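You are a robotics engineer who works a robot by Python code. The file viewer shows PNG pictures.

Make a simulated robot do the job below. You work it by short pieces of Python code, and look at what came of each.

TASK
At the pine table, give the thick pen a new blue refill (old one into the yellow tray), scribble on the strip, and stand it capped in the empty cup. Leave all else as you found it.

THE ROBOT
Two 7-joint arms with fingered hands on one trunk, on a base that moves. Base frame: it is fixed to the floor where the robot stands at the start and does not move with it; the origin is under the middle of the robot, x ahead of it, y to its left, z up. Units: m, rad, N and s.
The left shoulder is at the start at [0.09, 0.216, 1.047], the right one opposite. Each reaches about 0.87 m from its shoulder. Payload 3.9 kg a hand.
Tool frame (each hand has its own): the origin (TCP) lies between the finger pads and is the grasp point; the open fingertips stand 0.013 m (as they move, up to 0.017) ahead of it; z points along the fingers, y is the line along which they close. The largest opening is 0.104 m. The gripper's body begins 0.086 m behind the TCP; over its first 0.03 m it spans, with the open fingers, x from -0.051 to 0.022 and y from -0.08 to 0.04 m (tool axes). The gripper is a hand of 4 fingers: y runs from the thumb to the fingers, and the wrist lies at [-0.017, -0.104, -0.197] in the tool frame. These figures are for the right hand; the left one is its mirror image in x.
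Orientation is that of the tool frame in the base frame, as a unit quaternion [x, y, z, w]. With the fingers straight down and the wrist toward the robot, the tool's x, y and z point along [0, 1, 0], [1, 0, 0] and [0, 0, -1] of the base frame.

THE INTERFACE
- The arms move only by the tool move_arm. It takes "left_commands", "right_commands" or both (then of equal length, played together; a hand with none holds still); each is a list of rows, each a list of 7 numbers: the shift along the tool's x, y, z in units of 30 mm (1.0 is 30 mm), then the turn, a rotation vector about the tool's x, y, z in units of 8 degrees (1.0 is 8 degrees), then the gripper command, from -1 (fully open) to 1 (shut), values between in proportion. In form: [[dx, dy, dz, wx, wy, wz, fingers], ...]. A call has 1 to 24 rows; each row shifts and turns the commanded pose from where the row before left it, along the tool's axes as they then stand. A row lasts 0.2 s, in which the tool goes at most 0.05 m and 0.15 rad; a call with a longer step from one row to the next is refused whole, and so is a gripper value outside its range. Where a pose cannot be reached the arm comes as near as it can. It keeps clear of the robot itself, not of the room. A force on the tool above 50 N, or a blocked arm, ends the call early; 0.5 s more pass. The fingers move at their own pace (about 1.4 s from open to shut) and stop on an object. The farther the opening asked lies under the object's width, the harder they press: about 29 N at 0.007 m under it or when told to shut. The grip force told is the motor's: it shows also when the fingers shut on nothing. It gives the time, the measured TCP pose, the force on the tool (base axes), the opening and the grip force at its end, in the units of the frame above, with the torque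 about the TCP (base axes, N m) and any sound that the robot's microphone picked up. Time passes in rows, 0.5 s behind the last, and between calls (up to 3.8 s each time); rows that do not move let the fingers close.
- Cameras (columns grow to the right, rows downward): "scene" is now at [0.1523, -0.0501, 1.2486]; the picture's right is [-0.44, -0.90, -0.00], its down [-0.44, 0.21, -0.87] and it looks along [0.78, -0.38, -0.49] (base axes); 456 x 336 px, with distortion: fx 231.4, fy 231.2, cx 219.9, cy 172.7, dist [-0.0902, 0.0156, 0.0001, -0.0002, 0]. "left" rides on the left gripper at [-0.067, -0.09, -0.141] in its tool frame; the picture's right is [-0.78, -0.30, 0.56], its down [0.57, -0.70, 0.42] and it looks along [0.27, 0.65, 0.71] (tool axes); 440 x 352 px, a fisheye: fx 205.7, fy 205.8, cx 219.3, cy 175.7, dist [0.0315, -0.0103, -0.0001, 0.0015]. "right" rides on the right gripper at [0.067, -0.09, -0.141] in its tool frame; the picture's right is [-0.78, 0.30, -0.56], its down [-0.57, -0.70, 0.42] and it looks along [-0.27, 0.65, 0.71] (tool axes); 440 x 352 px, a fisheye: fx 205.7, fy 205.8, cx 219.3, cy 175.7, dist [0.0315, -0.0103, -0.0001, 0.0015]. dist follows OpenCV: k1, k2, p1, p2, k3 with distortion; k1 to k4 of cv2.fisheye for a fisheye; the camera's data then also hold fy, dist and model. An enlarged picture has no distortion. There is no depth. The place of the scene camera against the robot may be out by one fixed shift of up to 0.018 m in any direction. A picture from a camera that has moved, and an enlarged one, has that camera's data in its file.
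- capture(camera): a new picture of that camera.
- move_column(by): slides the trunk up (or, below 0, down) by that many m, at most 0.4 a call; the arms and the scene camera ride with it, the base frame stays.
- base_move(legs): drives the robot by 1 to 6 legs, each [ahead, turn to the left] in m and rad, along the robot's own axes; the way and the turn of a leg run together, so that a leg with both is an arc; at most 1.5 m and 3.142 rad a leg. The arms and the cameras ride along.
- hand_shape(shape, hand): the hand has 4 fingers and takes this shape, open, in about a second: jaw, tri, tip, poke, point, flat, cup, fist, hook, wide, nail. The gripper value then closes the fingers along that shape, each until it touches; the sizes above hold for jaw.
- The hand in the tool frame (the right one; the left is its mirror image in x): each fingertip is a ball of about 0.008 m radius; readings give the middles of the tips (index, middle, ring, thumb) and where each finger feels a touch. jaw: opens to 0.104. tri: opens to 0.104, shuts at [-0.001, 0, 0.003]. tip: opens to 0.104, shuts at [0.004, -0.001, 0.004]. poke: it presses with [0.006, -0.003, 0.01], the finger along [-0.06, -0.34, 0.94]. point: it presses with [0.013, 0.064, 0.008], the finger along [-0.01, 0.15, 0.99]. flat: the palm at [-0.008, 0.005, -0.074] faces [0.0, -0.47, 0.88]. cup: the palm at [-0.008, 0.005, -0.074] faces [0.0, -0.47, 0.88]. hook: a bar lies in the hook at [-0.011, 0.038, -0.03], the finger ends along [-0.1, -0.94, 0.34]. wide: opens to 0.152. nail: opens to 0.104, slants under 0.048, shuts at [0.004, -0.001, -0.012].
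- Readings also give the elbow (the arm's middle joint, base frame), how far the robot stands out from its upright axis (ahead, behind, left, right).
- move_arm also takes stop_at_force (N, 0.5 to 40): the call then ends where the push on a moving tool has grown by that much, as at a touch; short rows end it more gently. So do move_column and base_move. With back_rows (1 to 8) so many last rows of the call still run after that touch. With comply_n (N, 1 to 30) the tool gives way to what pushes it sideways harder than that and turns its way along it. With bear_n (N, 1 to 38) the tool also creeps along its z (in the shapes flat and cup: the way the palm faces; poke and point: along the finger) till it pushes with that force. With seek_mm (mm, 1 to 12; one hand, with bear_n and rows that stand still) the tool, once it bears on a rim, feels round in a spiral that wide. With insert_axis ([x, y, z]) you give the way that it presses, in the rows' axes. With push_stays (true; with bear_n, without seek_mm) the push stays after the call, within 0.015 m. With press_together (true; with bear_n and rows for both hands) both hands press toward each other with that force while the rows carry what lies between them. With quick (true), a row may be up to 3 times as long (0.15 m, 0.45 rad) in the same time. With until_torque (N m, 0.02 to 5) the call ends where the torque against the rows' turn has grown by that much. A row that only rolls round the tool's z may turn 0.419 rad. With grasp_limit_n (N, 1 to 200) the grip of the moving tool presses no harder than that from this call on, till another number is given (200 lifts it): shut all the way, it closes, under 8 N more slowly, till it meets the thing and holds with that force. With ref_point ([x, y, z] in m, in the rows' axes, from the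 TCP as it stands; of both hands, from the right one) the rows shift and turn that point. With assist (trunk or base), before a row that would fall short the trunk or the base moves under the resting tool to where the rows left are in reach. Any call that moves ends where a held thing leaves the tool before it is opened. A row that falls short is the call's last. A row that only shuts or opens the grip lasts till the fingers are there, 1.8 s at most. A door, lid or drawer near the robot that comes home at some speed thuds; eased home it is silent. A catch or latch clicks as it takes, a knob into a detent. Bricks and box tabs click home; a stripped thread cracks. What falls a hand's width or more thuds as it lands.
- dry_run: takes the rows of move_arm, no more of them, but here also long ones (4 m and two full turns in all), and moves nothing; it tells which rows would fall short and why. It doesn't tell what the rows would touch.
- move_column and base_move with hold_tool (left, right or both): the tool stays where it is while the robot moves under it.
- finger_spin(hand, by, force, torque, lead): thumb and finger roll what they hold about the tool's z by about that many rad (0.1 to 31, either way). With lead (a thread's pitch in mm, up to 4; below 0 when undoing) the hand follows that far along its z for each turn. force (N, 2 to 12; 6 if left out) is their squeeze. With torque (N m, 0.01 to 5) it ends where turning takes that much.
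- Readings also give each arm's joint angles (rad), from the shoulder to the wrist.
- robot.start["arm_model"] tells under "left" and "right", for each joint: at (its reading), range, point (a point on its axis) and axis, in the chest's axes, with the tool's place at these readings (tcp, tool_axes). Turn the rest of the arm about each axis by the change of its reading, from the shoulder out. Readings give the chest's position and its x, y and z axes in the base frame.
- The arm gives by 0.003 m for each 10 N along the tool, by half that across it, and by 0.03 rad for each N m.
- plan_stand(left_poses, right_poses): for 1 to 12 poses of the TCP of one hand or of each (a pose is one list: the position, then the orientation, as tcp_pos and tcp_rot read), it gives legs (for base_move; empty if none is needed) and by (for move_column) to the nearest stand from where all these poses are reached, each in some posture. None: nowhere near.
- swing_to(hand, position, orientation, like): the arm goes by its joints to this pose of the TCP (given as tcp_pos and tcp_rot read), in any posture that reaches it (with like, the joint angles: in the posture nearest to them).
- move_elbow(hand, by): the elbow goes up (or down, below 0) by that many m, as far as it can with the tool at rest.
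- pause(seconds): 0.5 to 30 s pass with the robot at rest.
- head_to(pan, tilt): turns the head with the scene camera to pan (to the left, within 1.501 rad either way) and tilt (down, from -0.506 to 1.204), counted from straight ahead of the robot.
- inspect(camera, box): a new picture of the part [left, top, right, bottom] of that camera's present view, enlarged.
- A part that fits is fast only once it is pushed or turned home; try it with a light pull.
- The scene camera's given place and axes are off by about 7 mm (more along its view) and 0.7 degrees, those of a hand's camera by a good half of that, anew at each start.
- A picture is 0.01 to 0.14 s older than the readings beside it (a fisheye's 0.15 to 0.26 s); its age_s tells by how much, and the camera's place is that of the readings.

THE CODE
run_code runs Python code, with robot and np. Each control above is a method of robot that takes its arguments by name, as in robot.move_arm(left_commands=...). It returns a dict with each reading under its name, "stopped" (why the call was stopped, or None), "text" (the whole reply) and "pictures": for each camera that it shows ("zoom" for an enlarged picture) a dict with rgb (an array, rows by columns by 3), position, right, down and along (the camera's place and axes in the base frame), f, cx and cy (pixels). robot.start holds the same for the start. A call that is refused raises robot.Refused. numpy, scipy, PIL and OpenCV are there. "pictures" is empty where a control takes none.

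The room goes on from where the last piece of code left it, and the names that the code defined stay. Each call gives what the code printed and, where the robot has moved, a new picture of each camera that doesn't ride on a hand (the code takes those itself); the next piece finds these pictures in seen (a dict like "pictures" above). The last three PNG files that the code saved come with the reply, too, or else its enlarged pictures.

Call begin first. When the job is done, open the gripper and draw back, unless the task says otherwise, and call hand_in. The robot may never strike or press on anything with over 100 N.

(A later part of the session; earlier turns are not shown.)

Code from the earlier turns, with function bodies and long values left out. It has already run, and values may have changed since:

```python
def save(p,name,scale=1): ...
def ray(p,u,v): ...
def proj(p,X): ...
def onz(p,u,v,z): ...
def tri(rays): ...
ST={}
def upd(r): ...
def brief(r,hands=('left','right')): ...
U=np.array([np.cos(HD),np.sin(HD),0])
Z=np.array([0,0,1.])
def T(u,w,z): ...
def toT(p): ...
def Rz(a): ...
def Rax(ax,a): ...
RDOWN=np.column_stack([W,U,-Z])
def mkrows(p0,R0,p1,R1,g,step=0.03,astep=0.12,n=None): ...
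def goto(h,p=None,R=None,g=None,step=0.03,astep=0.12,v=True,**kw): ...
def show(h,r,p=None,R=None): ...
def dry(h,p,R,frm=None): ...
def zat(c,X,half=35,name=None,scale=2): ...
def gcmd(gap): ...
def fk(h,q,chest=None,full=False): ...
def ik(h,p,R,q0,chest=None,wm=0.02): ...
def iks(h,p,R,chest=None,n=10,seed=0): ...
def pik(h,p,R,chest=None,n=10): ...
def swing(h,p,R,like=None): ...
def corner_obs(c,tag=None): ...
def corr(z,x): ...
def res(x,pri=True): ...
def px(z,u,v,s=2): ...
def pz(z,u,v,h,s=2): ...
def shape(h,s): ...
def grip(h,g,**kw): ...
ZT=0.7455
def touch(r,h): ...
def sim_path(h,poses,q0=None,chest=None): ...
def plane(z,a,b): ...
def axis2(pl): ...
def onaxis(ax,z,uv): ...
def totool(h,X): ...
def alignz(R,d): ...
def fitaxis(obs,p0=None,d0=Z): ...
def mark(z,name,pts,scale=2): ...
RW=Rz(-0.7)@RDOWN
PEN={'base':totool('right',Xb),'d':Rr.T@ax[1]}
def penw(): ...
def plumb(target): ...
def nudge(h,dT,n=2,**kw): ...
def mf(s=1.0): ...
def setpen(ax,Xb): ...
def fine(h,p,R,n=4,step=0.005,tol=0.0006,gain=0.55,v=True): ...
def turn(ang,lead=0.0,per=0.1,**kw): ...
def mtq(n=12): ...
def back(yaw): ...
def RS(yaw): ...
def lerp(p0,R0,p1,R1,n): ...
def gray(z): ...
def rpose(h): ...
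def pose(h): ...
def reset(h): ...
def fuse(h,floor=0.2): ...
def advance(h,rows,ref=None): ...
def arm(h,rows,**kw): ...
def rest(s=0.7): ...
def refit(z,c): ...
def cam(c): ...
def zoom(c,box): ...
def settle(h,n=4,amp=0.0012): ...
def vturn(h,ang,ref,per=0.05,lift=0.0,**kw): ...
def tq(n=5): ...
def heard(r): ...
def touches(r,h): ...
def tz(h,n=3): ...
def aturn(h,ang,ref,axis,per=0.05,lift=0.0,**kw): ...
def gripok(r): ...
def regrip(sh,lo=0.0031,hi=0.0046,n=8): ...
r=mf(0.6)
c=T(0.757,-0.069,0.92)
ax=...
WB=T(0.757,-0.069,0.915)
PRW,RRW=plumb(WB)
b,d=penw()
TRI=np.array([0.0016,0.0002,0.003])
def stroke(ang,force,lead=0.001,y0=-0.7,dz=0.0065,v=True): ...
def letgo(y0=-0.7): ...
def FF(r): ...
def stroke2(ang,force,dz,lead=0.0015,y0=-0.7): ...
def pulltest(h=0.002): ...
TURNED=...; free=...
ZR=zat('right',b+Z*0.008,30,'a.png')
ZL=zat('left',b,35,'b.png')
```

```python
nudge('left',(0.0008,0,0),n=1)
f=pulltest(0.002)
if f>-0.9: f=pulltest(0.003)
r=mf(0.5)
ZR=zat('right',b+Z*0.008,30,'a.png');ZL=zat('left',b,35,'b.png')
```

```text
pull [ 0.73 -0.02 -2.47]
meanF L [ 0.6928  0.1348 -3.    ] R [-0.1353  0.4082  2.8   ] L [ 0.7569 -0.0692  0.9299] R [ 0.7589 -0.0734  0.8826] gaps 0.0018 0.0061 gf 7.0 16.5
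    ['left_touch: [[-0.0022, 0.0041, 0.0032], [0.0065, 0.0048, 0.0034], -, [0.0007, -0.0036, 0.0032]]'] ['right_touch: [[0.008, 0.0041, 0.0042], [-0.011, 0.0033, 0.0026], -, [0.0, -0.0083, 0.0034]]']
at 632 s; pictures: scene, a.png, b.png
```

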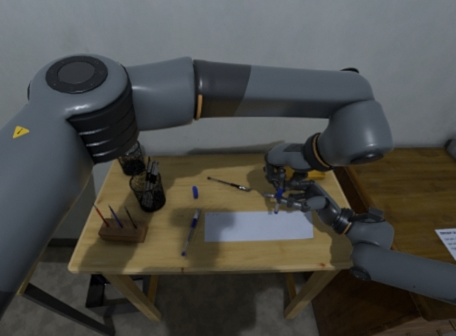

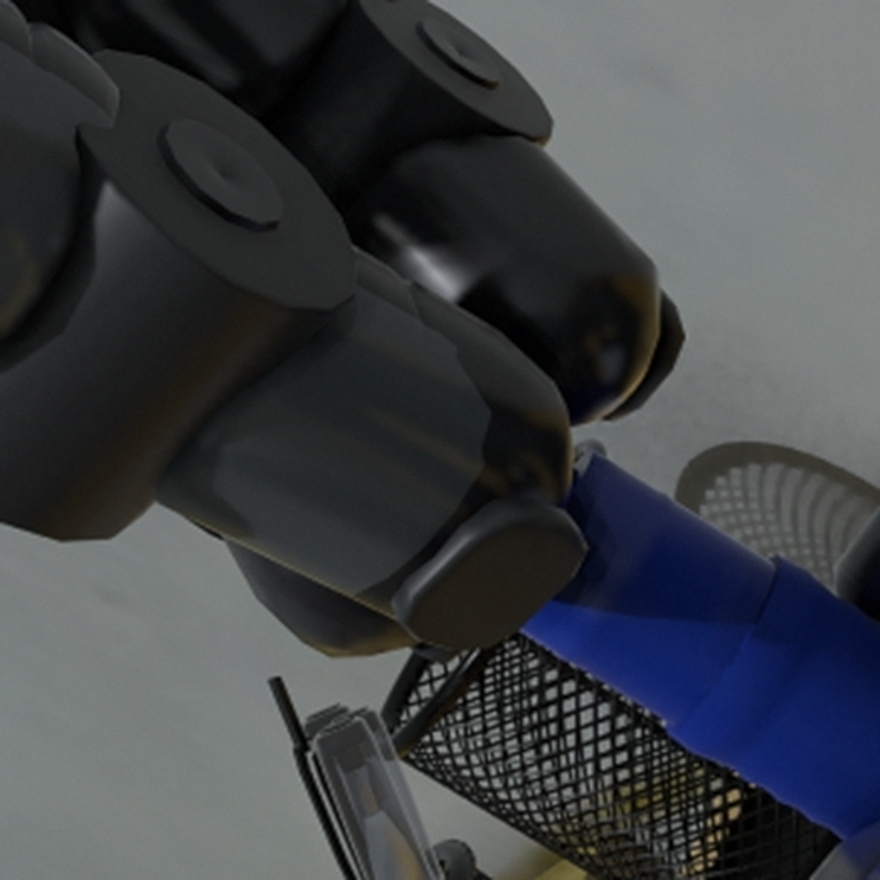

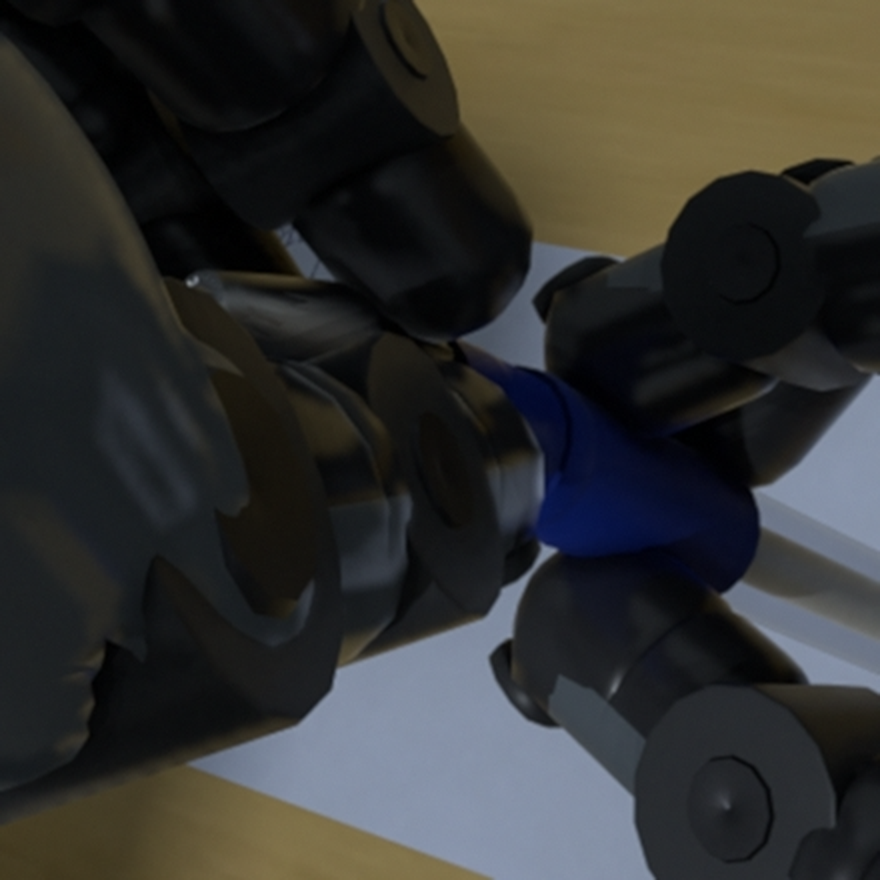

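```python
nudge('left',(0,0,-0.0035),n=2);letgo();rest()
ZR=zat('right',b+Z*0.008,30,'a.png')
def pulltest2():
    if pulltest(0.002)<-1.2: return False,0.002
    if pulltest(0.002)<-1.2: return False,0.004
    return True,0.004
for k in range(4):
    stroke2(1.45,7,0.0065+TURNED/6.283*0.0015);TURNED+=1.45
    free,h=pulltest2()
    if free: break
    nudge('left',(0,0,-h),n=2);letgo()
print(free,TURNED);rest()
ZR=zat('right',b+Z*0.008,30,'b.png');ZL=zat('left',b,35,'c.png')
```

```text
F0 [0.2  0.13 0.16] F1 [ 0.53 -0.68 -0.02] tq 0.010 gap 0.0033 gf 4.9 R 0.007 15.8 
     ['left_touch: [[-0.0032, 0.0029, 0.0045], [0.007, 0.0053, 0.0035], -, [0.0009, -0.0039, 0.0032]]'] ['right_touch: [[0.007, 0.004, 0.0038], [-0.0112, 0.0047, 0.0028], -, [-0.0011, -0.0073, 0.0038]]']
   pull [ 0.65 -0.49 -0.86]
   pull [ 1.15 -0.13 -2.54]
F0 [-0.33 -0.15 -0.33] F1 [ 1.57 -0.38 -0.1 ] tq 0.000 gap 0.0013 gf 5.0 R 0.006 15.9 
     ['left_touch: [[-0.002, 0.0023, 0.005], [0.0082, 0.005, 0.0041], -, [0.0028, -0.0037, 0.0027]]'] ['right_touch: [[0.0065, 0.0039, 0.0039], [-0.0107, 0.0053, 0.003], -, [0.0002, -0.0084, 0.0039]]']
   pull [ 1.36 -0.5  -1.62]
F0 [ 0.42  0.05 -0.06] F1 [ 1.39  0.16 -0.05] tq -0.005 gap 0.0045 gf 4.7 R 0.0054 16.1 
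     ['left_touch: [[-0.0002, 0.0034, 0.0031], [0.0081, 0.0039, 0.0043], -, [0.001, -0.0066, 0.0019]]'] ['right_touch: [[0.0069, 0.0029, 0.004], [-0.0114, 0.0042, 0.0032], -, [0.0002, -0.0094, 0.0042]]']
   pull [ 1.24  0.05 -1.9 ]
F0 [0.07 0.01 0.21] F1 [1.41 0.18 0.2 ] tq -0.015 gap 0.0047 gf 7.3 R 0.0055 15.9 
     ['left_touch: [[-0.0015, 0.0043, 0.0045], [0.0058, 0.0041, 0.0033], -, [0.0007, -0.0054, 0.0025]]'] ['right_touch: [[0.0074, 0.0044, 0.0039], [-0.0106, 0.0041, 0.0032], -, [0.0002, -0.0079, 0.0026]]']
   pull [ 1.06  0.03 -0.7 ]
   pull [ 1.38 -0.14 -2.95]
False 15.299999999999997
at 692 s; pictures: scene, a.png, b.png, c.png
```

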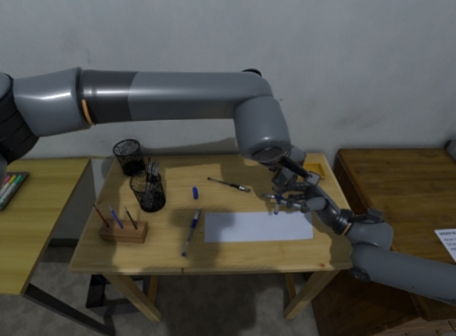

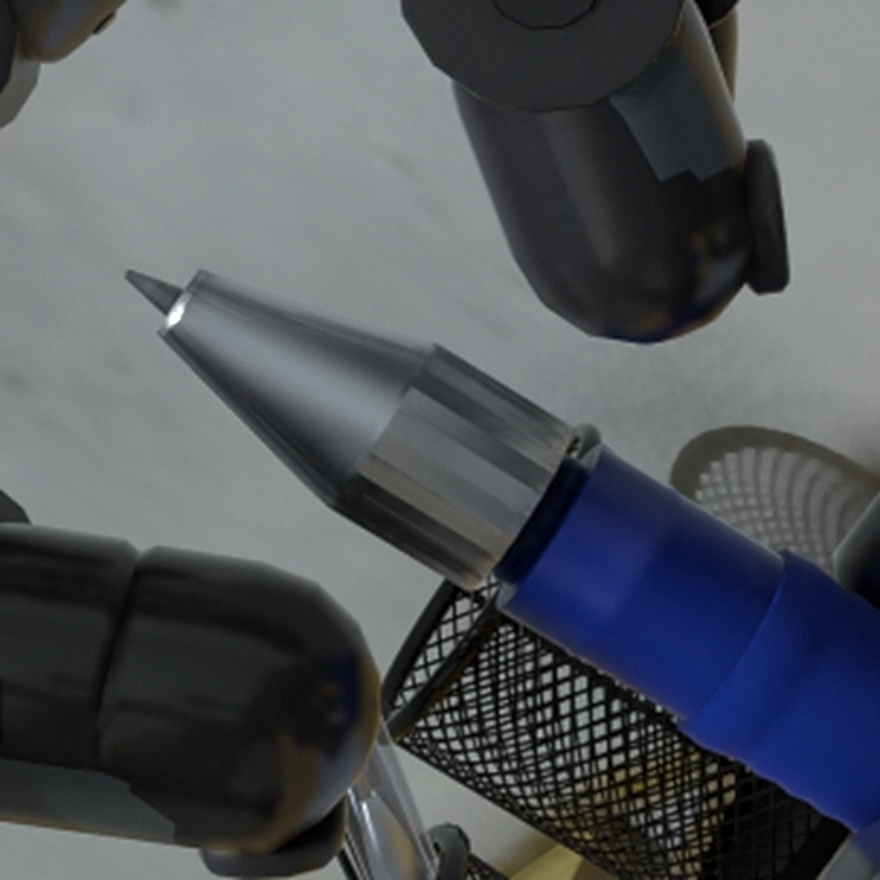

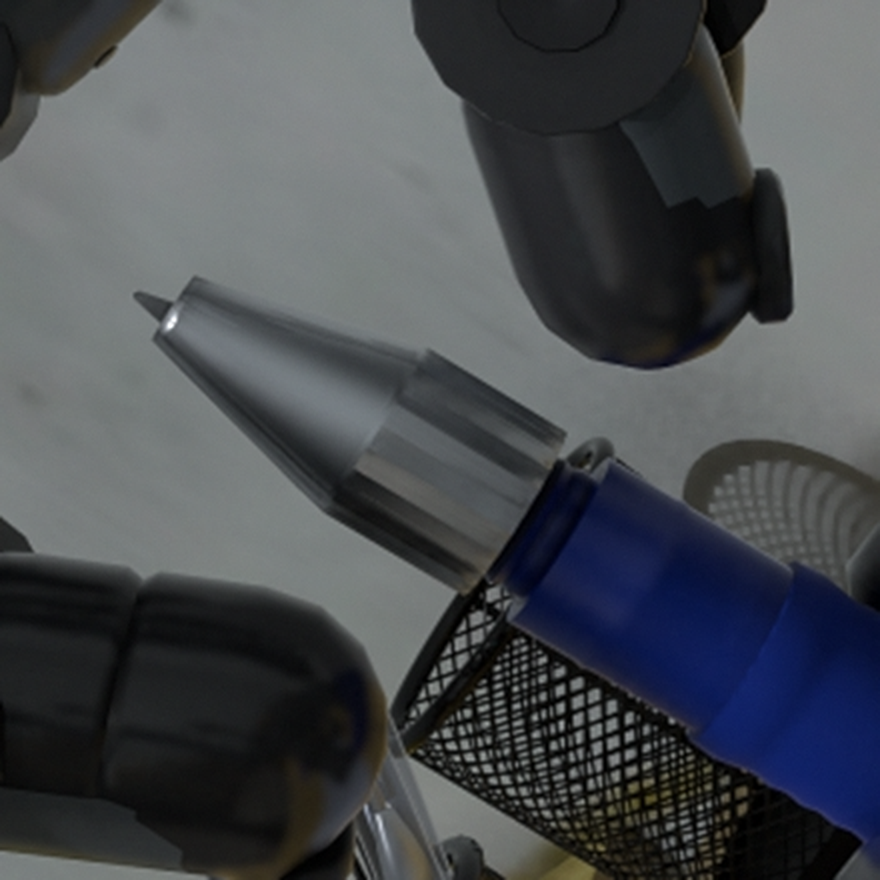

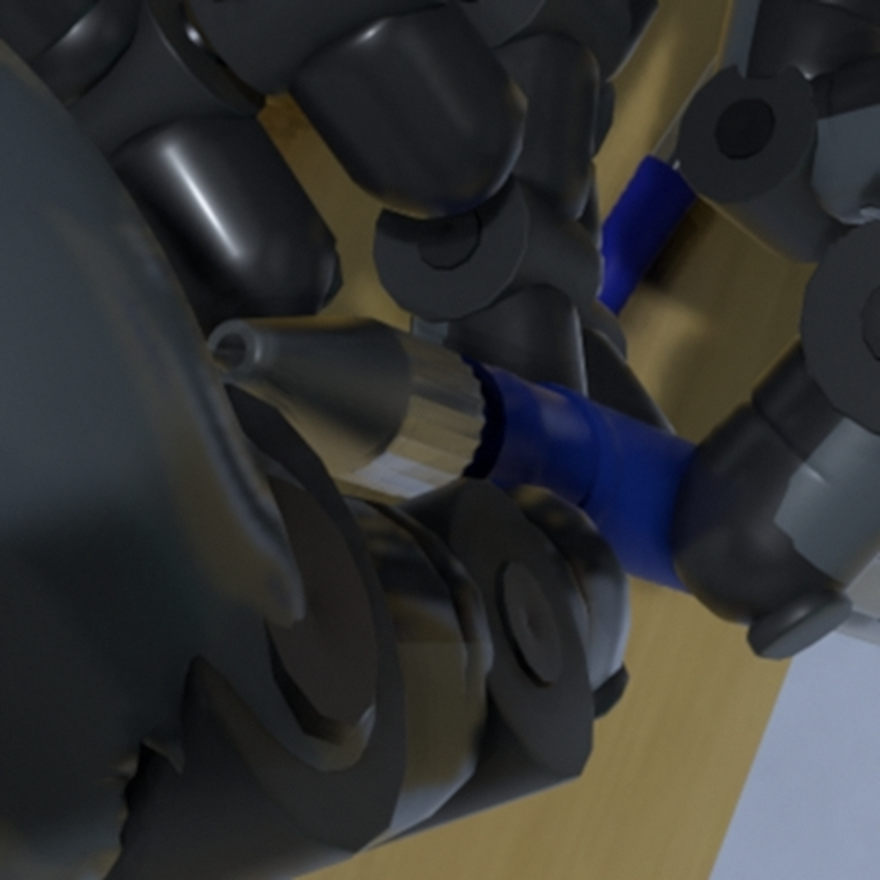

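```python
TRI=np.array([0.0023,0.0004,0.003])
for k in range(5):
    stroke2(1.45,7,0.0072+TURNED/6.283*0.00125,lead=0.00125);TURNED+=1.45
    free,h=pulltest2()
    if free: break
    nudge('left',(0,0,-h),n=2);letgo()
print(free,TURNED);rest()
ZR=zat('right',b+Z*0.008,30,'b.png');ZL=zat('left',b,35,'c.png')
```

```text
F0 [-0.18 -0.17 -0.02] F1 [ 1.1  -0.07  0.72] tq -0.010 gap 0.0037 gf 7.3 R 0.0063 16.1 
     ['left_touch: [[-0.0012, 0.0028, 0.0031], [0.008, 0.006, 0.0041], -, [0.0017, -0.0031, 0.0021]]'] ['right_touch: [[0.0063, 0.0037, 0.0039], [-0.0109, 0.0048, 0.0028], -, [0.0001, -0.008, 0.0023]]']
   pull [ 1.12  0.01 -0.6 ]
   pull [ 1.5   0.08 -2.62]
F0 [ 0.31 -0.18  0.  ] F1 [ 1.33 -0.16  0.  ] tq -0.015 gap 0.0015 gf 4.6 R 0.0053 16.7 
     ['left_touch: [[-0.0023, 0.001, 0.0041], [0.0094, 0.0041, 0.0043], -, [0.0032, -0.0049, 0.0033]]'] ['right_touch: [[0.0071, 0.0041, 0.004], [-0.0109, 0.0039, 0.0034], -, [0.0005, -0.0073, 0.003]]']
   pull [ 1.11  0.   -1.54]
F0 [-0.25  0.05  0.  ] F1 [ 0.83  0.06 -0.1 ] tq -0.020 gap 0.0016 gf 7.3 R 0.0063 16.0 
     ['left_touch: [[-0.0009, 0.0015, 0.0029], [0.0087, 0.0056, 0.0038], -, [0.0027, -0.003, 0.0024]]'] ['right_touch: [[0.0067, 0.0043, 0.0039], [-0.0114, 0.0052, 0.0028], -, [-0.001, -0.0088, 0.0029]]']
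   pull [ 1.17 -0.11 -0.13]
   pull [0.18 0.05 0.2 ]
True 19.649999999999995
at 731 s; pictures: scene, b.png, c.png
```

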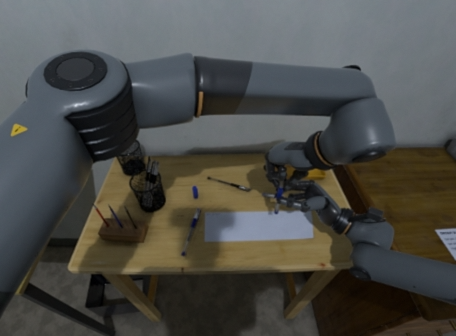

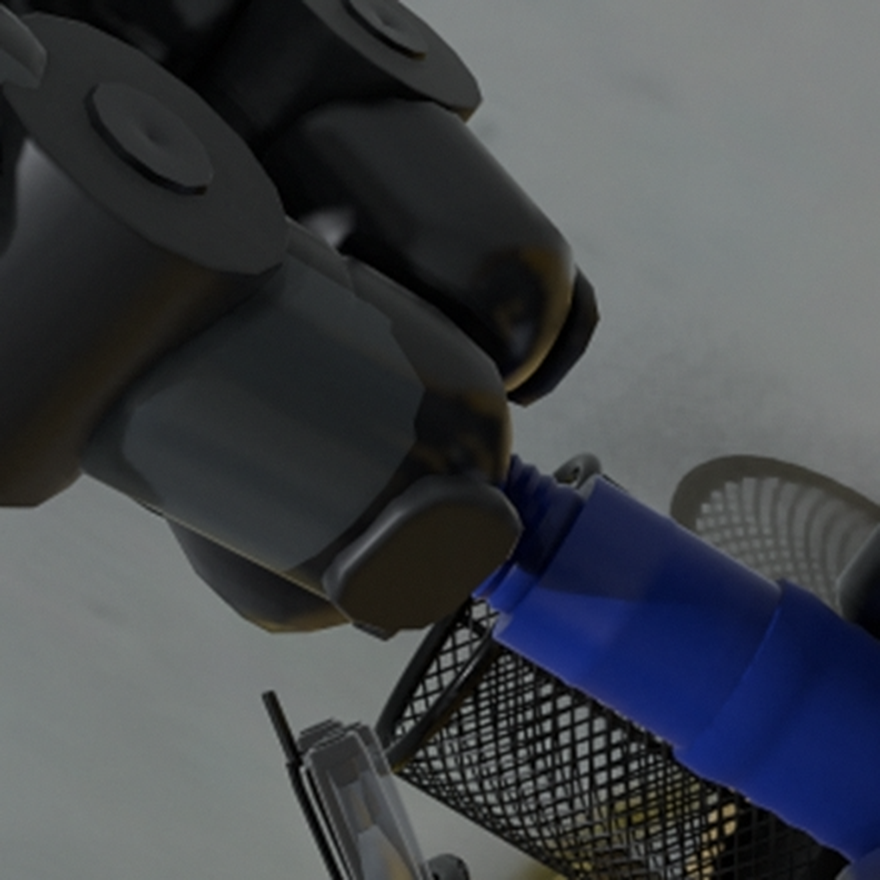

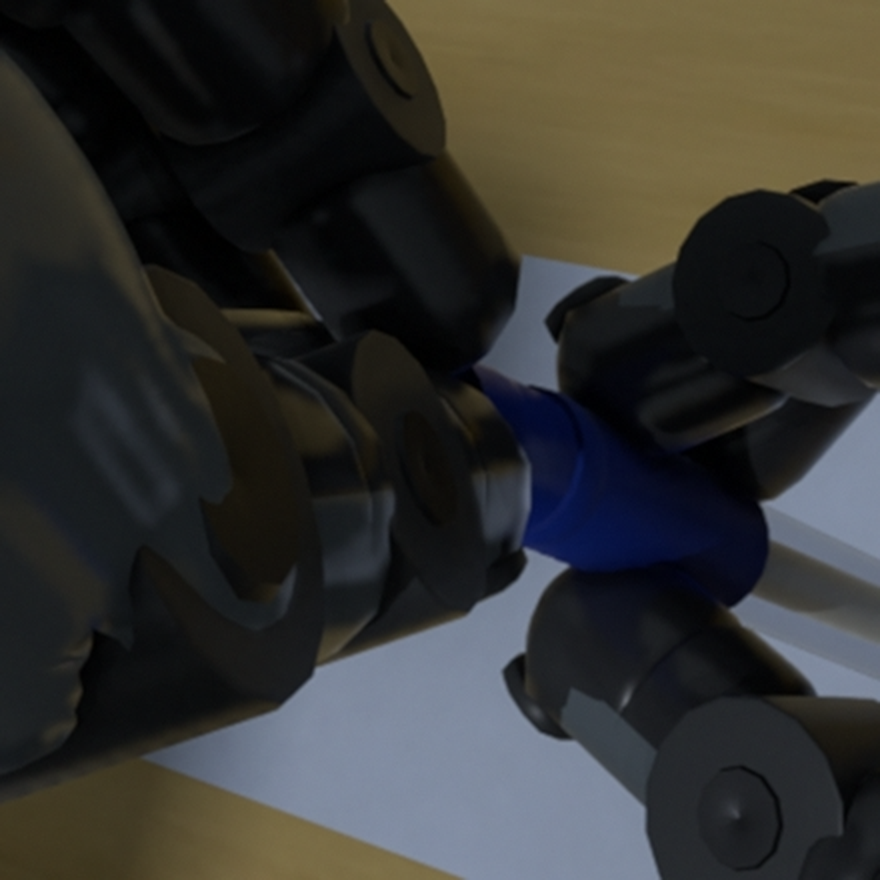

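```python
PCONE_OFF=pose('left');print(toT(PCONE_OFF[0]+PCONE_OFF[1]@TRI),toT(penw()[0]))
r=goto('left',PCONE_OFF[0]+Z*0.012+U*0.001,None,step=0.002);r=mf(0.6)
ZR=zat('right',b+Z*0.015,36,'a.png')
r=goto('left',PCONE_OFF[0]+Z*0.035+U*0.001,None,step=0.003);r=mf(0.6)
ZR=zat('right',b+Z*0.02,45,'b.png')
```

```text
[ 0.7552 -0.0682  0.9293] [ 0.7557 -0.0684  0.9144]
left T=[ 0.7575 -0.0701  0.9443] F=[1.0121 0.1247 0.5   ] tq=[-0.0094  0.0285  0.04  ] gap=0.0017 gf=6.9 err=[ 0. -0. -0.]mm 0.000rad stopped: None
    ["left joints allow a turn about the tool's z of: [1.745, -0.698]", 'left_touch: [[-0.001, 0.0018, 0.0029], [0.0095, 0.0052, 0.0044], -, [0.003, -0.0039, 0.003]]']
meanF L [-0.013 -0.215 -0.16 ] R [ 0.0089 -0.3131  0.14  ] L [ 0.7574 -0.0703  0.9442] R [ 0.7591 -0.0737  0.8825] gaps 0.0017 0.0063 gf 7.4 16.1
    ['left_touch: [[0.0, 0.0009, 0.003], [0.0089, 0.0055, 0.0041], -, [0.0037, -0.0041, 0.0025]]'] ['right_touch: [[0.0089, 0.0042, 0.0047], [-0.0113, 0.0045, 0.0028], -, [-0.0007, -0.0083, 0.0027]]']
left T=[ 0.7575 -0.0701  0.9673] F=[-0.1264  0.0635  0.2   ] tq=[ 0.0031 -0.0095  0.03  ] gap=0.0017 gf=6.8 err=[-0.  0. -0.]mm 0.000rad stopped: None
    ["left joints allow a turn about the tool's z of: [1.745, -0.698]", 'left_touch: [[0.0001, 0.0013, 0.0035], [0.0086, 0.005, 0.0039], -, [0.0028, -0.0044, 0.0035]]']
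meanF L [-0.2466  0.0447  0.1   ] R [ 0.1711  0.1831 -0.1   ] L [ 0.7577 -0.0702  0.9673] R [ 0.7591 -0.0737  0.8825] gaps 0.0017 0.0063 gf 6.8 16.5
    ['left_touch: [[-0.0012, 0.0006, 0.0035], [0.0095, 0.0052, 0.0047], -, [0.003, -0.0041, 0.0033]]'] ['right_touch: [[0.0083, 0.0039, 0.0044], [-0.0107, 0.0041, 0.0023], -, [-0.0008, -0.0081, 0.0036]]']
at 735 s; pictures: scene, a.png, b.png
```

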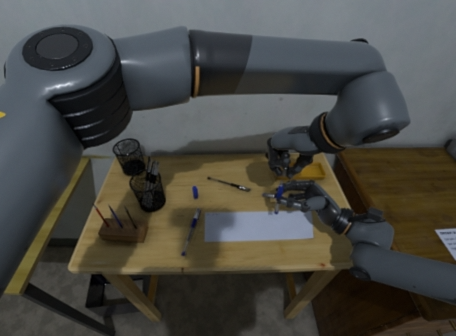

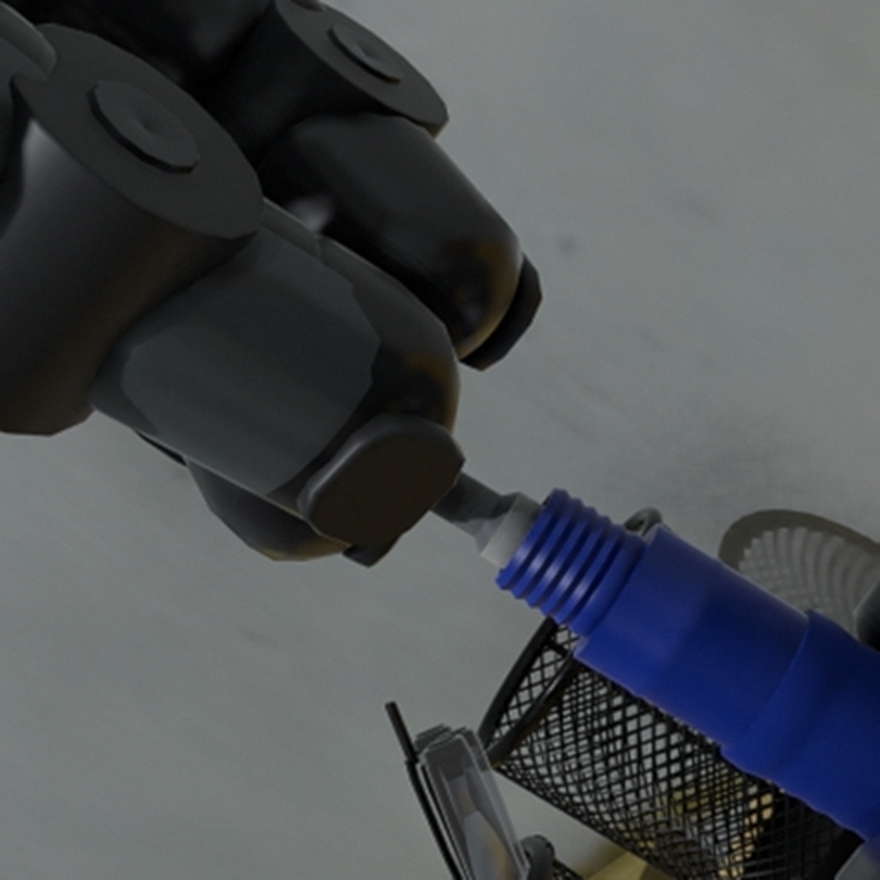

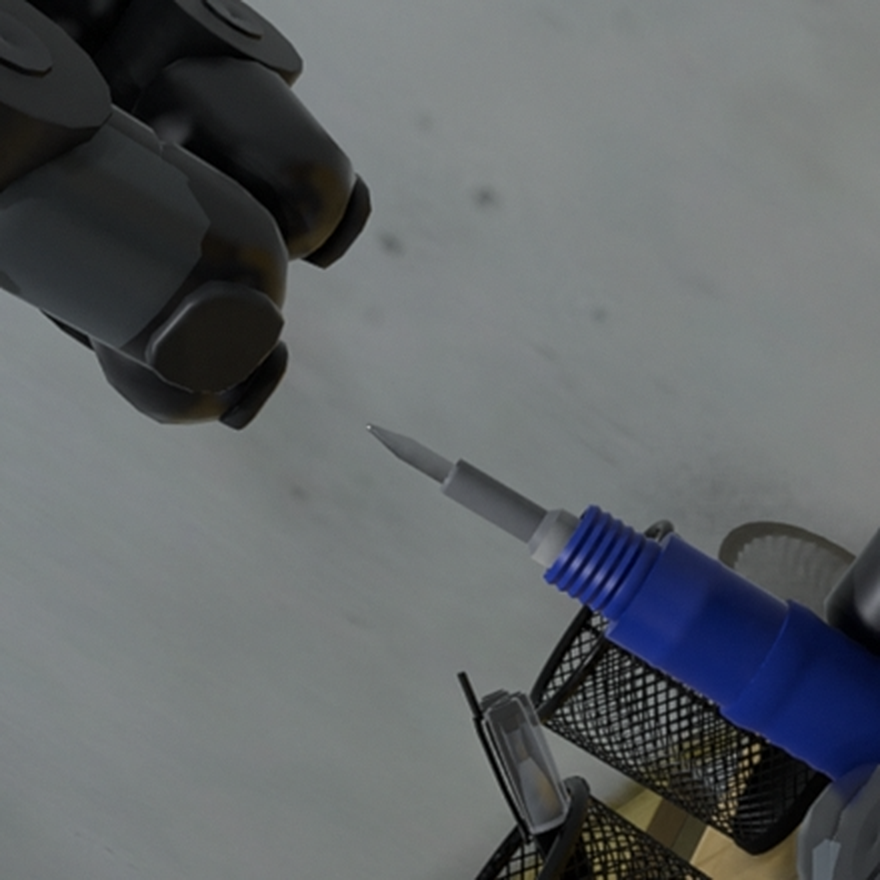

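```python
goto('left',pose('left')[0]+Z*0.012,None,step=0.006,v=False)
back(-0.7);r=mf(0.8)
pl,Rl=pose('left');cc=pl+Rl@np.array([0.004,0.001,0.003])
pts=[cc-Z*0.0075,cc+Z*0.016]
ZR=zat('right',cc,30);ZL=zat('left',cc,30);mark(ZR,'a.png',pts);mark(ZL,'b.png',pts)
ZL2=zat('left',b+Z*0.01,25,'c.png')
```

```text
meanF L [-0.0816  0.3417 -0.2   ] R [ 0.0726 -0.0602 -0.4   ] L [ 0.7548 -0.0697  0.9793] R [ 0.7591 -0.0737  0.8825] gaps 0.0017 0.0063 gf 6.8 16.2
    ['left_touch: [[-0.0001, 0.0005, 0.0034], [0.0091, 0.0053, 0.0044], -, [0.0033, -0.0046, 0.0029]]'] ['right_touch: [[0.0086, 0.0039, 0.0036], [-0.011, 0.0045, 0.0031], -, [-0.0003, -0.0078, 0.003]]']
at 740 s; pictures: scene, a.png, b.png, c.png
```

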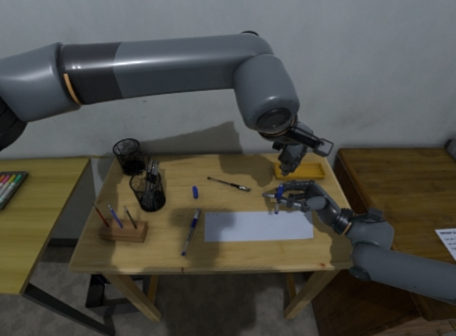

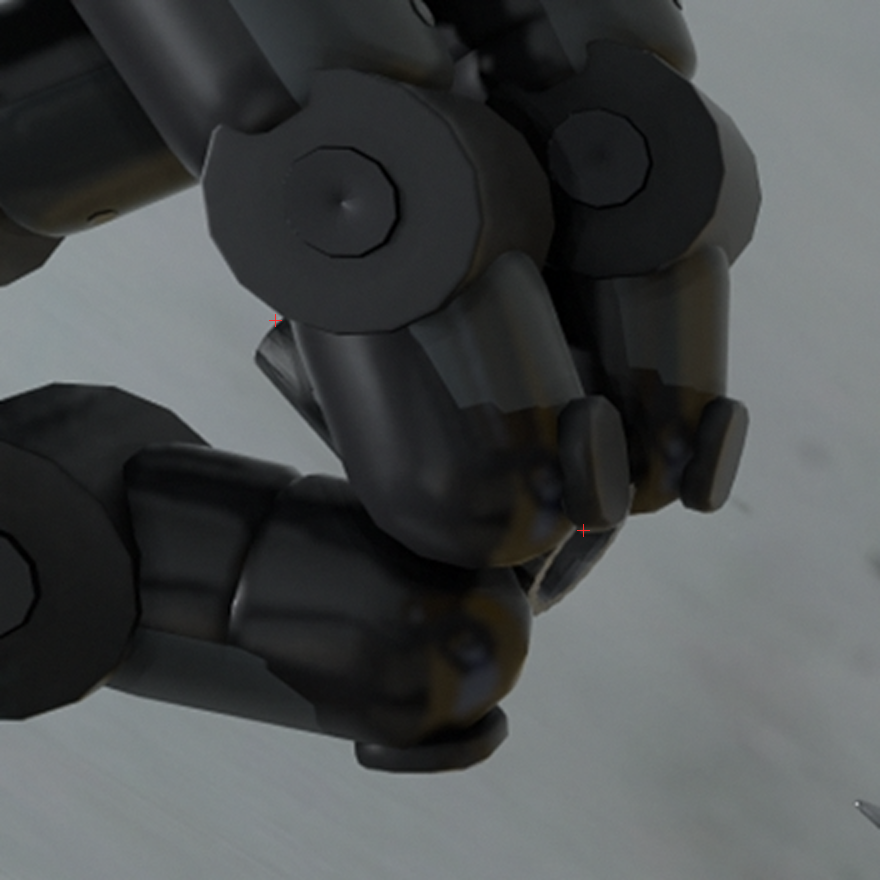

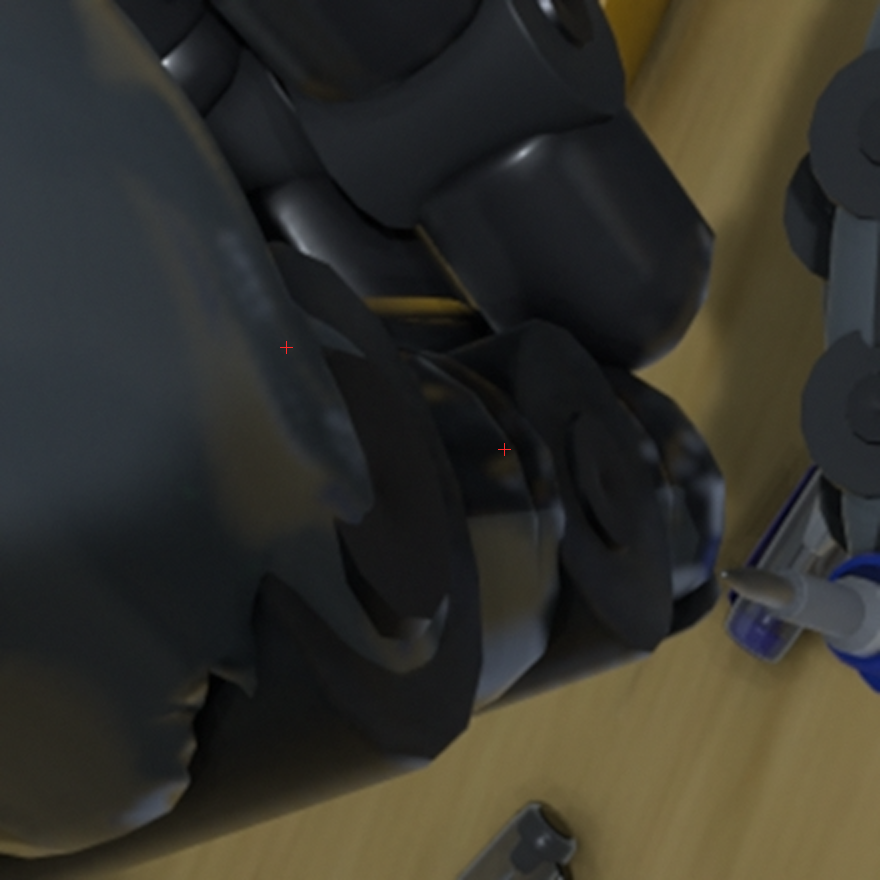

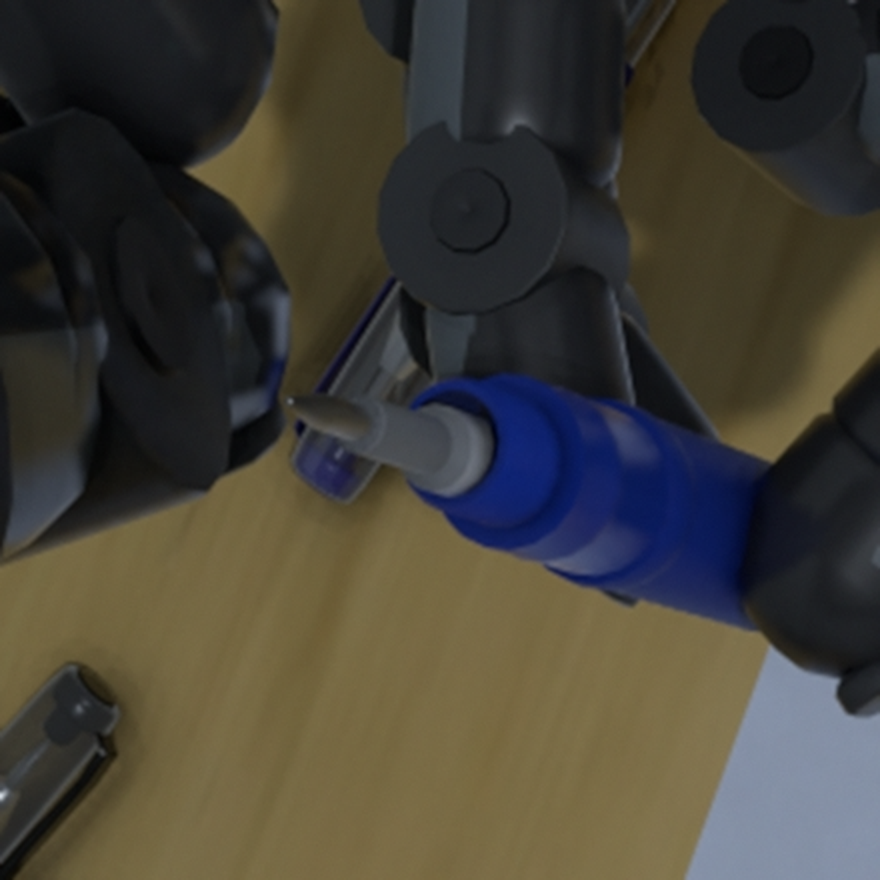

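```python
RP=Rz(-0.3)@RDOWN;CONEP=T(0.85,0.07,ZT);CT=np.array([0.004,0.001,0.0])
goto('left',T(0.80,0.05,0.98),RP,step=0.02,v=False)
goto('left',CONEP-RP@CT+Z*0.08,RP,step=0.02,v=False)
goto('left',CONEP-RP@CT+Z*0.02,RP,step=0.012);rest(0.5);print(ST['left_joint angles'])
r=goto('left',CONEP-RP@CT+Z*0.008,RP,step=0.0007,stop_at_force=1.5);r=mf(0.6)
ZL=zat('left',CONEP+Z*0.01,30,'a.png');ZS=zat('scene',CONEP+Z*0.02,25,'b.png')
```

```text
left T=[0.8479 0.0665 0.7655] F=[-0.4106  0.2853  1.    ] tq=[-0.0253 -0.0189 -0.02  ] gap=0.0017 gf=6.8 err=[-0.  0.  0.]mm 0.000rad stopped: None
    ["left joints allow a turn about the tool's z of: [0.349, -2.094]", 'left_touch: [[-0.002, 0.0008, 0.0031], [0.0093, 0.0047, 0.0035], -, [0.003, -0.0028, 0.002]]']
[1.389, 0.735, -1.585, 1.515, -2.187, 0.806, -2.058]
left T=[0.8468 0.066  0.7581] F=[ 0.1253 -0.6959  0.6   ] tq=[-0.0316  0.0001  0.03  ] gap=0.0017 gf=6.5 err=[-1.0458 -0.4418  4.6   ]mm 0.008rad stopped: stopped in row 11 (left hand): the force on the tool changed by as much as was asked; the commanded pose now lies on the row's line, as far along as the tool got
    ["left joints allow a turn about the tool's z of: [0.349, -2.094]", "stopped in row 11 (left hand): the force on the tool changed by as much as was asked; the commanded pose now lies on the row's line, as far along as the tool got", 'left_touch: [[-0.0012, 0.0007, 0.0033], [0.0088, 0.0044, 0.0039], -, [0.0025, -0.0047, 0.0047]]']
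meanF L [-0.035  -0.1486  0.84  ] R [ 0.0472 -0.1108 -0.14  ] L [0.8468 0.066  0.7581] R [ 0.7591 -0.0737  0.8825] gaps 0.0017 0.0063 gf 7.4 15.7
    ['left_touch: [[-0.0016, 0.0012, 0.0034], [0.0094, 0.005, 0.004], -, [0.0019, -0.0048, 0.0038]]'] ['right_touch: [[0.0081, 0.0038, 0.0041], [-0.0117, 0.0034, 0.0026], -, [0.0, -0.0081, 0.0031]]']
at 749 s; pictures: scene, a.png, b.png
```

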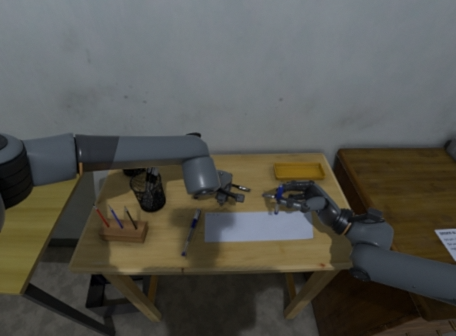

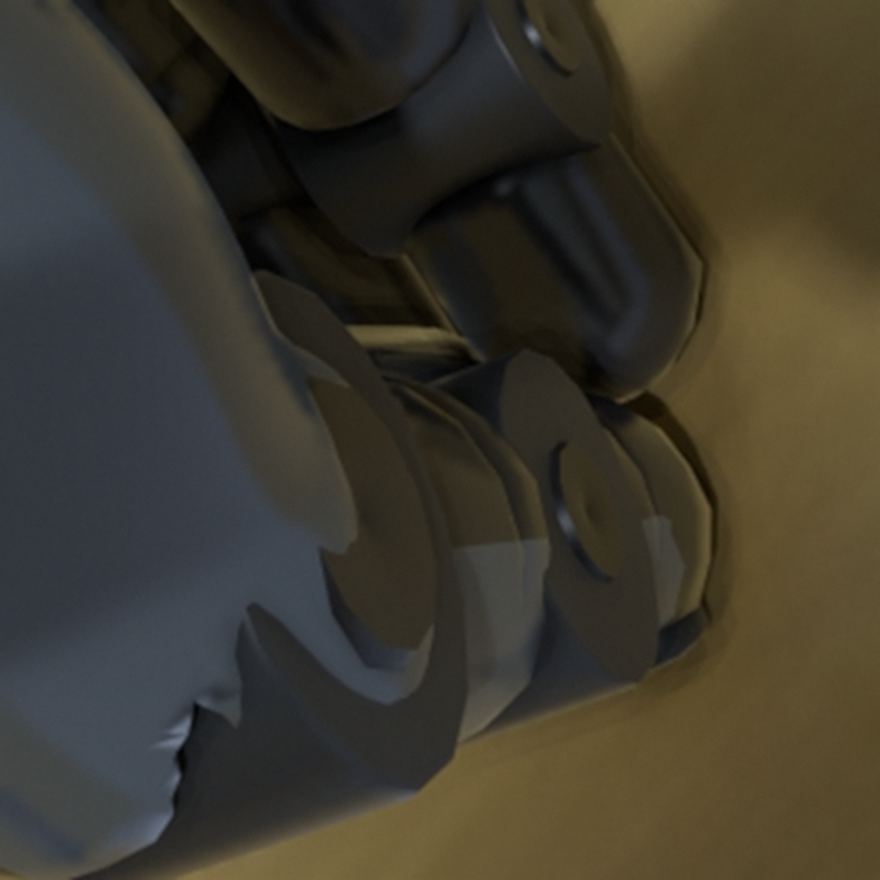

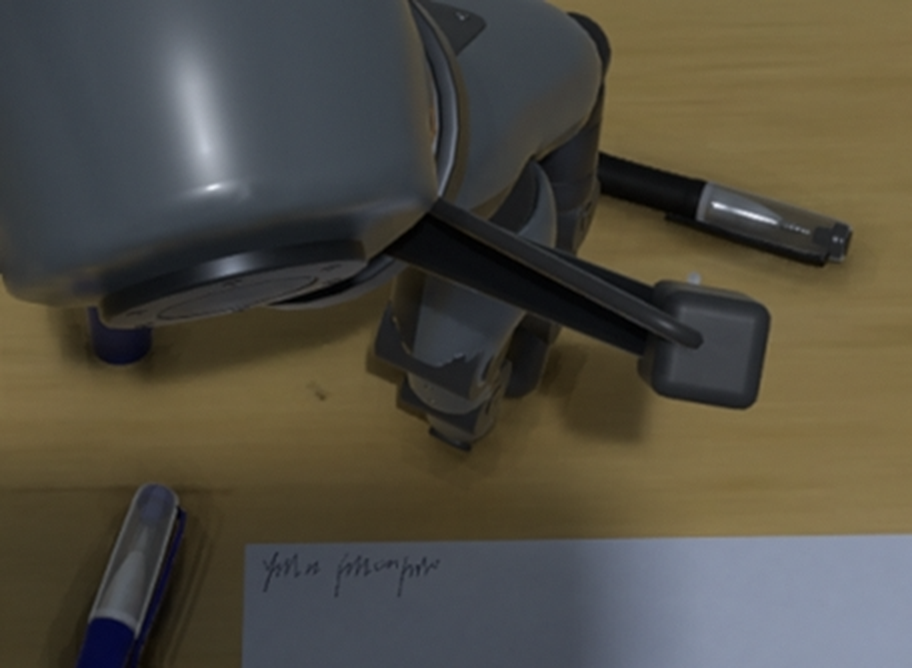

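```python
r=arm('left',[[0,0,0,0,0,0,1.0]]*3,grasp_limit_n=2)
r=arm('left',[[0,0,0,0,0,0,gcmd(g)] for g in np.linspace(0.002,0.024,14)]);heard(r);r=mf(0.6)
PCONESET=pose('left')
ZL=zat('left',CONEP+Z*0.01,30,'a.png')
goto('left',PCONESET[0]+Z*0.05,None,step=0.006,v=False);rest(0.8)
ZL=zat('left',CONEP+Z*0.01,25,'b.png');ZS=zat('scene',CONEP+Z*0.02,25,'c.png')
```

```text
meanF L [-0.0569  0.0127  0.68  ] R [-0.1493 -0.4077  0.02  ] L [0.8468 0.066  0.7581] R [ 0.7591 -0.0737  0.8825] gaps 0.0242 0.0061 gf 0.1 16.2
    [] ['right_touch: [[0.0087, 0.0048, 0.0042], [-0.0104, 0.0046, 0.0034], -, [0.0001, -0.0071, 0.003]]']
at 757 s; pictures: scene, a.png, b.png, c.png
```

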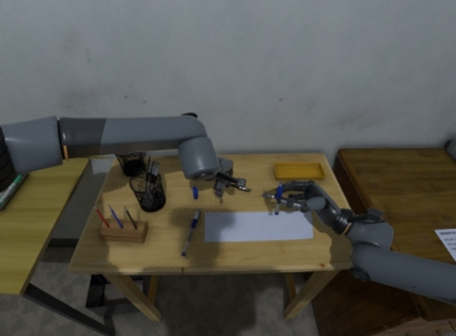

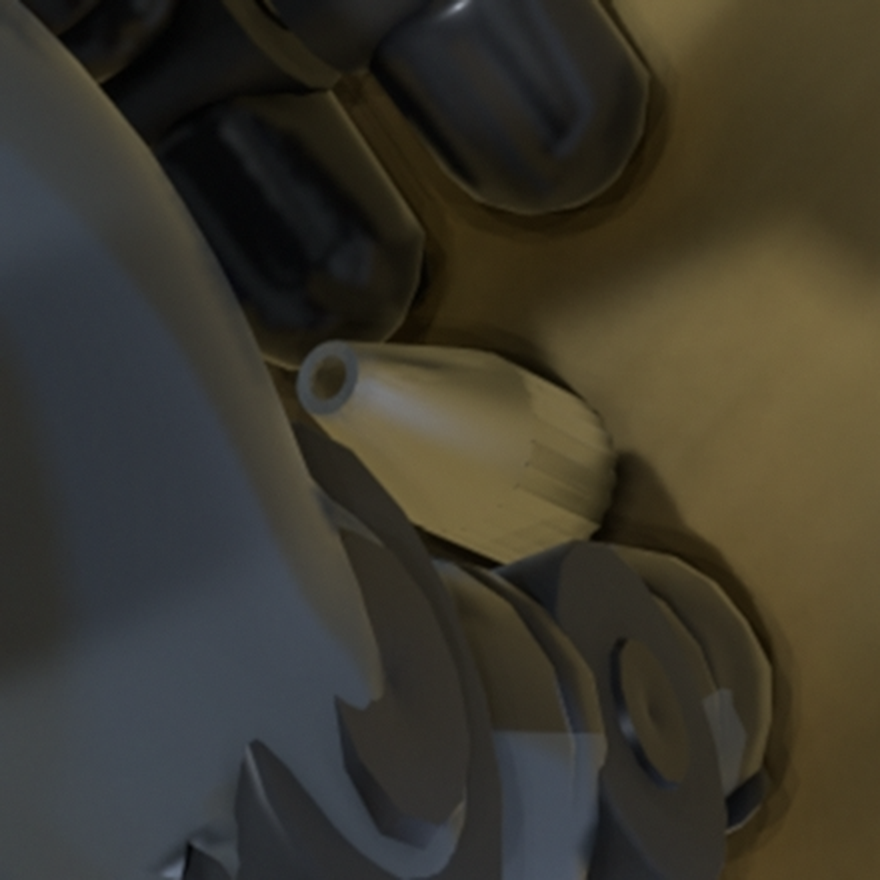

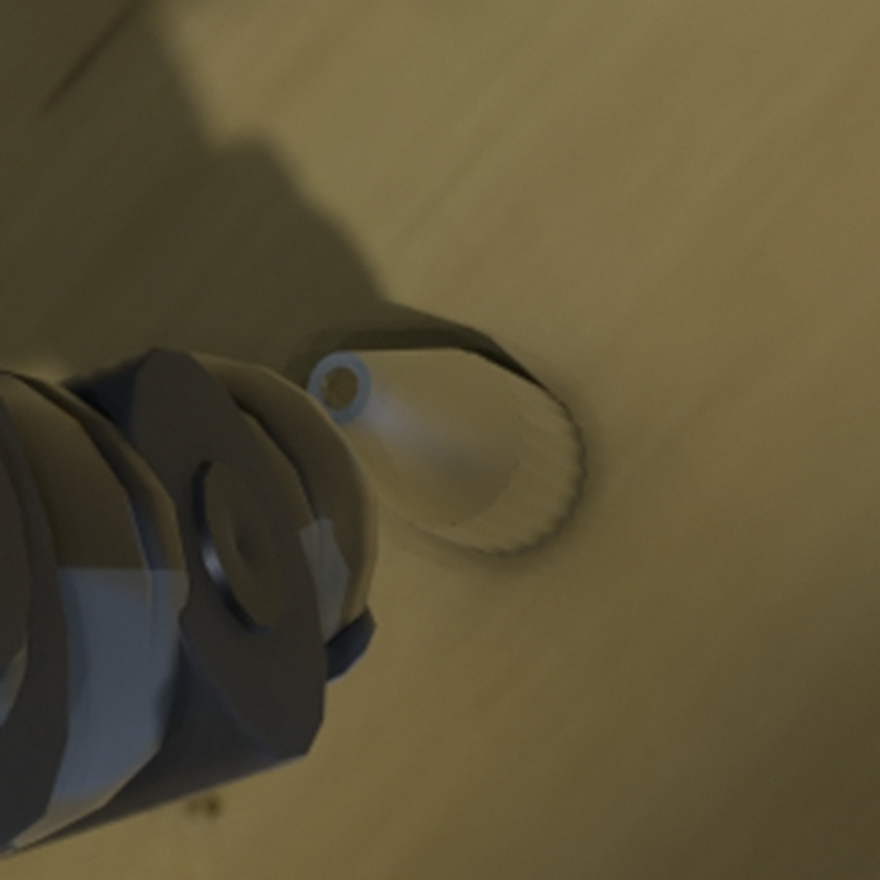

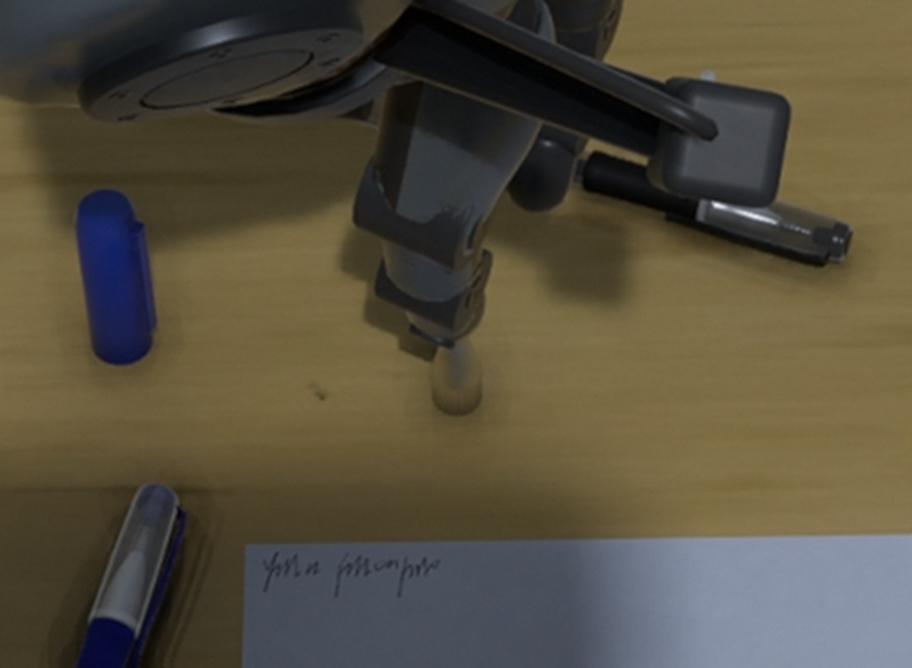

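```python
CONEXY=pz(ZL,339,387,ZT+0.0238);print('cone',CONEXY,toT(PCONESET[0]))
goto('left',T(0.80,0.03,1.0),RP,step=0.03,v=False);shape('left','tip')
goto('left',T(0.757,-0.068,1.0),RW,step=0.03,g=gcmd(0.02),v=False)
for gp in (0.012,0.008,0.004,0.0008):
    arm('left',[[0,0,0,0,0,0,gcmd(gp)]],grasp_limit_n=4);r=rest(0.6);t=np.array(r['left_fingertips']);print(gp,r['left_finger_gap'],r['left_grip_force'],t[0],t[3],round(np.linalg.norm(t[0]-t[3]),4))
ZR=zat('right',pose('left')[0],25,'a.png')
arm('left',[[0,0,0,0,0,0,1.0]],grasp_limit_n=4);r=rest(1.0);t=np.array(r['left_fingertips']);print('shut',r['left_finger_gap'],r['left_grip_force'],t[0],t[3],round(np.linalg.norm(t[0]-t[3]),4))
ZR=zat('right',pose('left')[0],25,'b.png')
arm('left',[[0,0,0,0,0,0,gcmd(0.02)]]);rest(0.6)
ZLt=zat('left',T(0.96,-0.19,0.755),60,'c.png')
```

```text
cone [0.8483 0.0694 0.7693] [0.8468 0.066  0.7581]
left tip [[-0.0125, 0.057, 0.0026], [0.0106, -0.0026, -0.0439], [0.0302, -0.0072, -0.0539], [0.0004, -0.0591, 0.0014]] 0.0906
0.012 0.0127 0.1 [-0.0078  0.0126  0.0038] [ 0.     -0.0148  0.0026] 0.0285
0.008 0.0056 0.0 [-0.0082  0.0107  0.0051] [-0.0003 -0.0118  0.0031] 0.0239
0.004 0.0024 0.1 [-0.0073  0.0096  0.0053] [ 0.0003 -0.0105  0.0028] 0.0216
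0.0008 0.0 3.6 [-0.007   0.004   0.0037] [ 0.0011 -0.0064  0.003 ] 0.0132
shut 0.0 3.9 [-0.007   0.004   0.0037] [ 0.0011 -0.0064  0.003 ] 0.0132
at 775 s; pictures: scene, a.png, b.png, c.png
```

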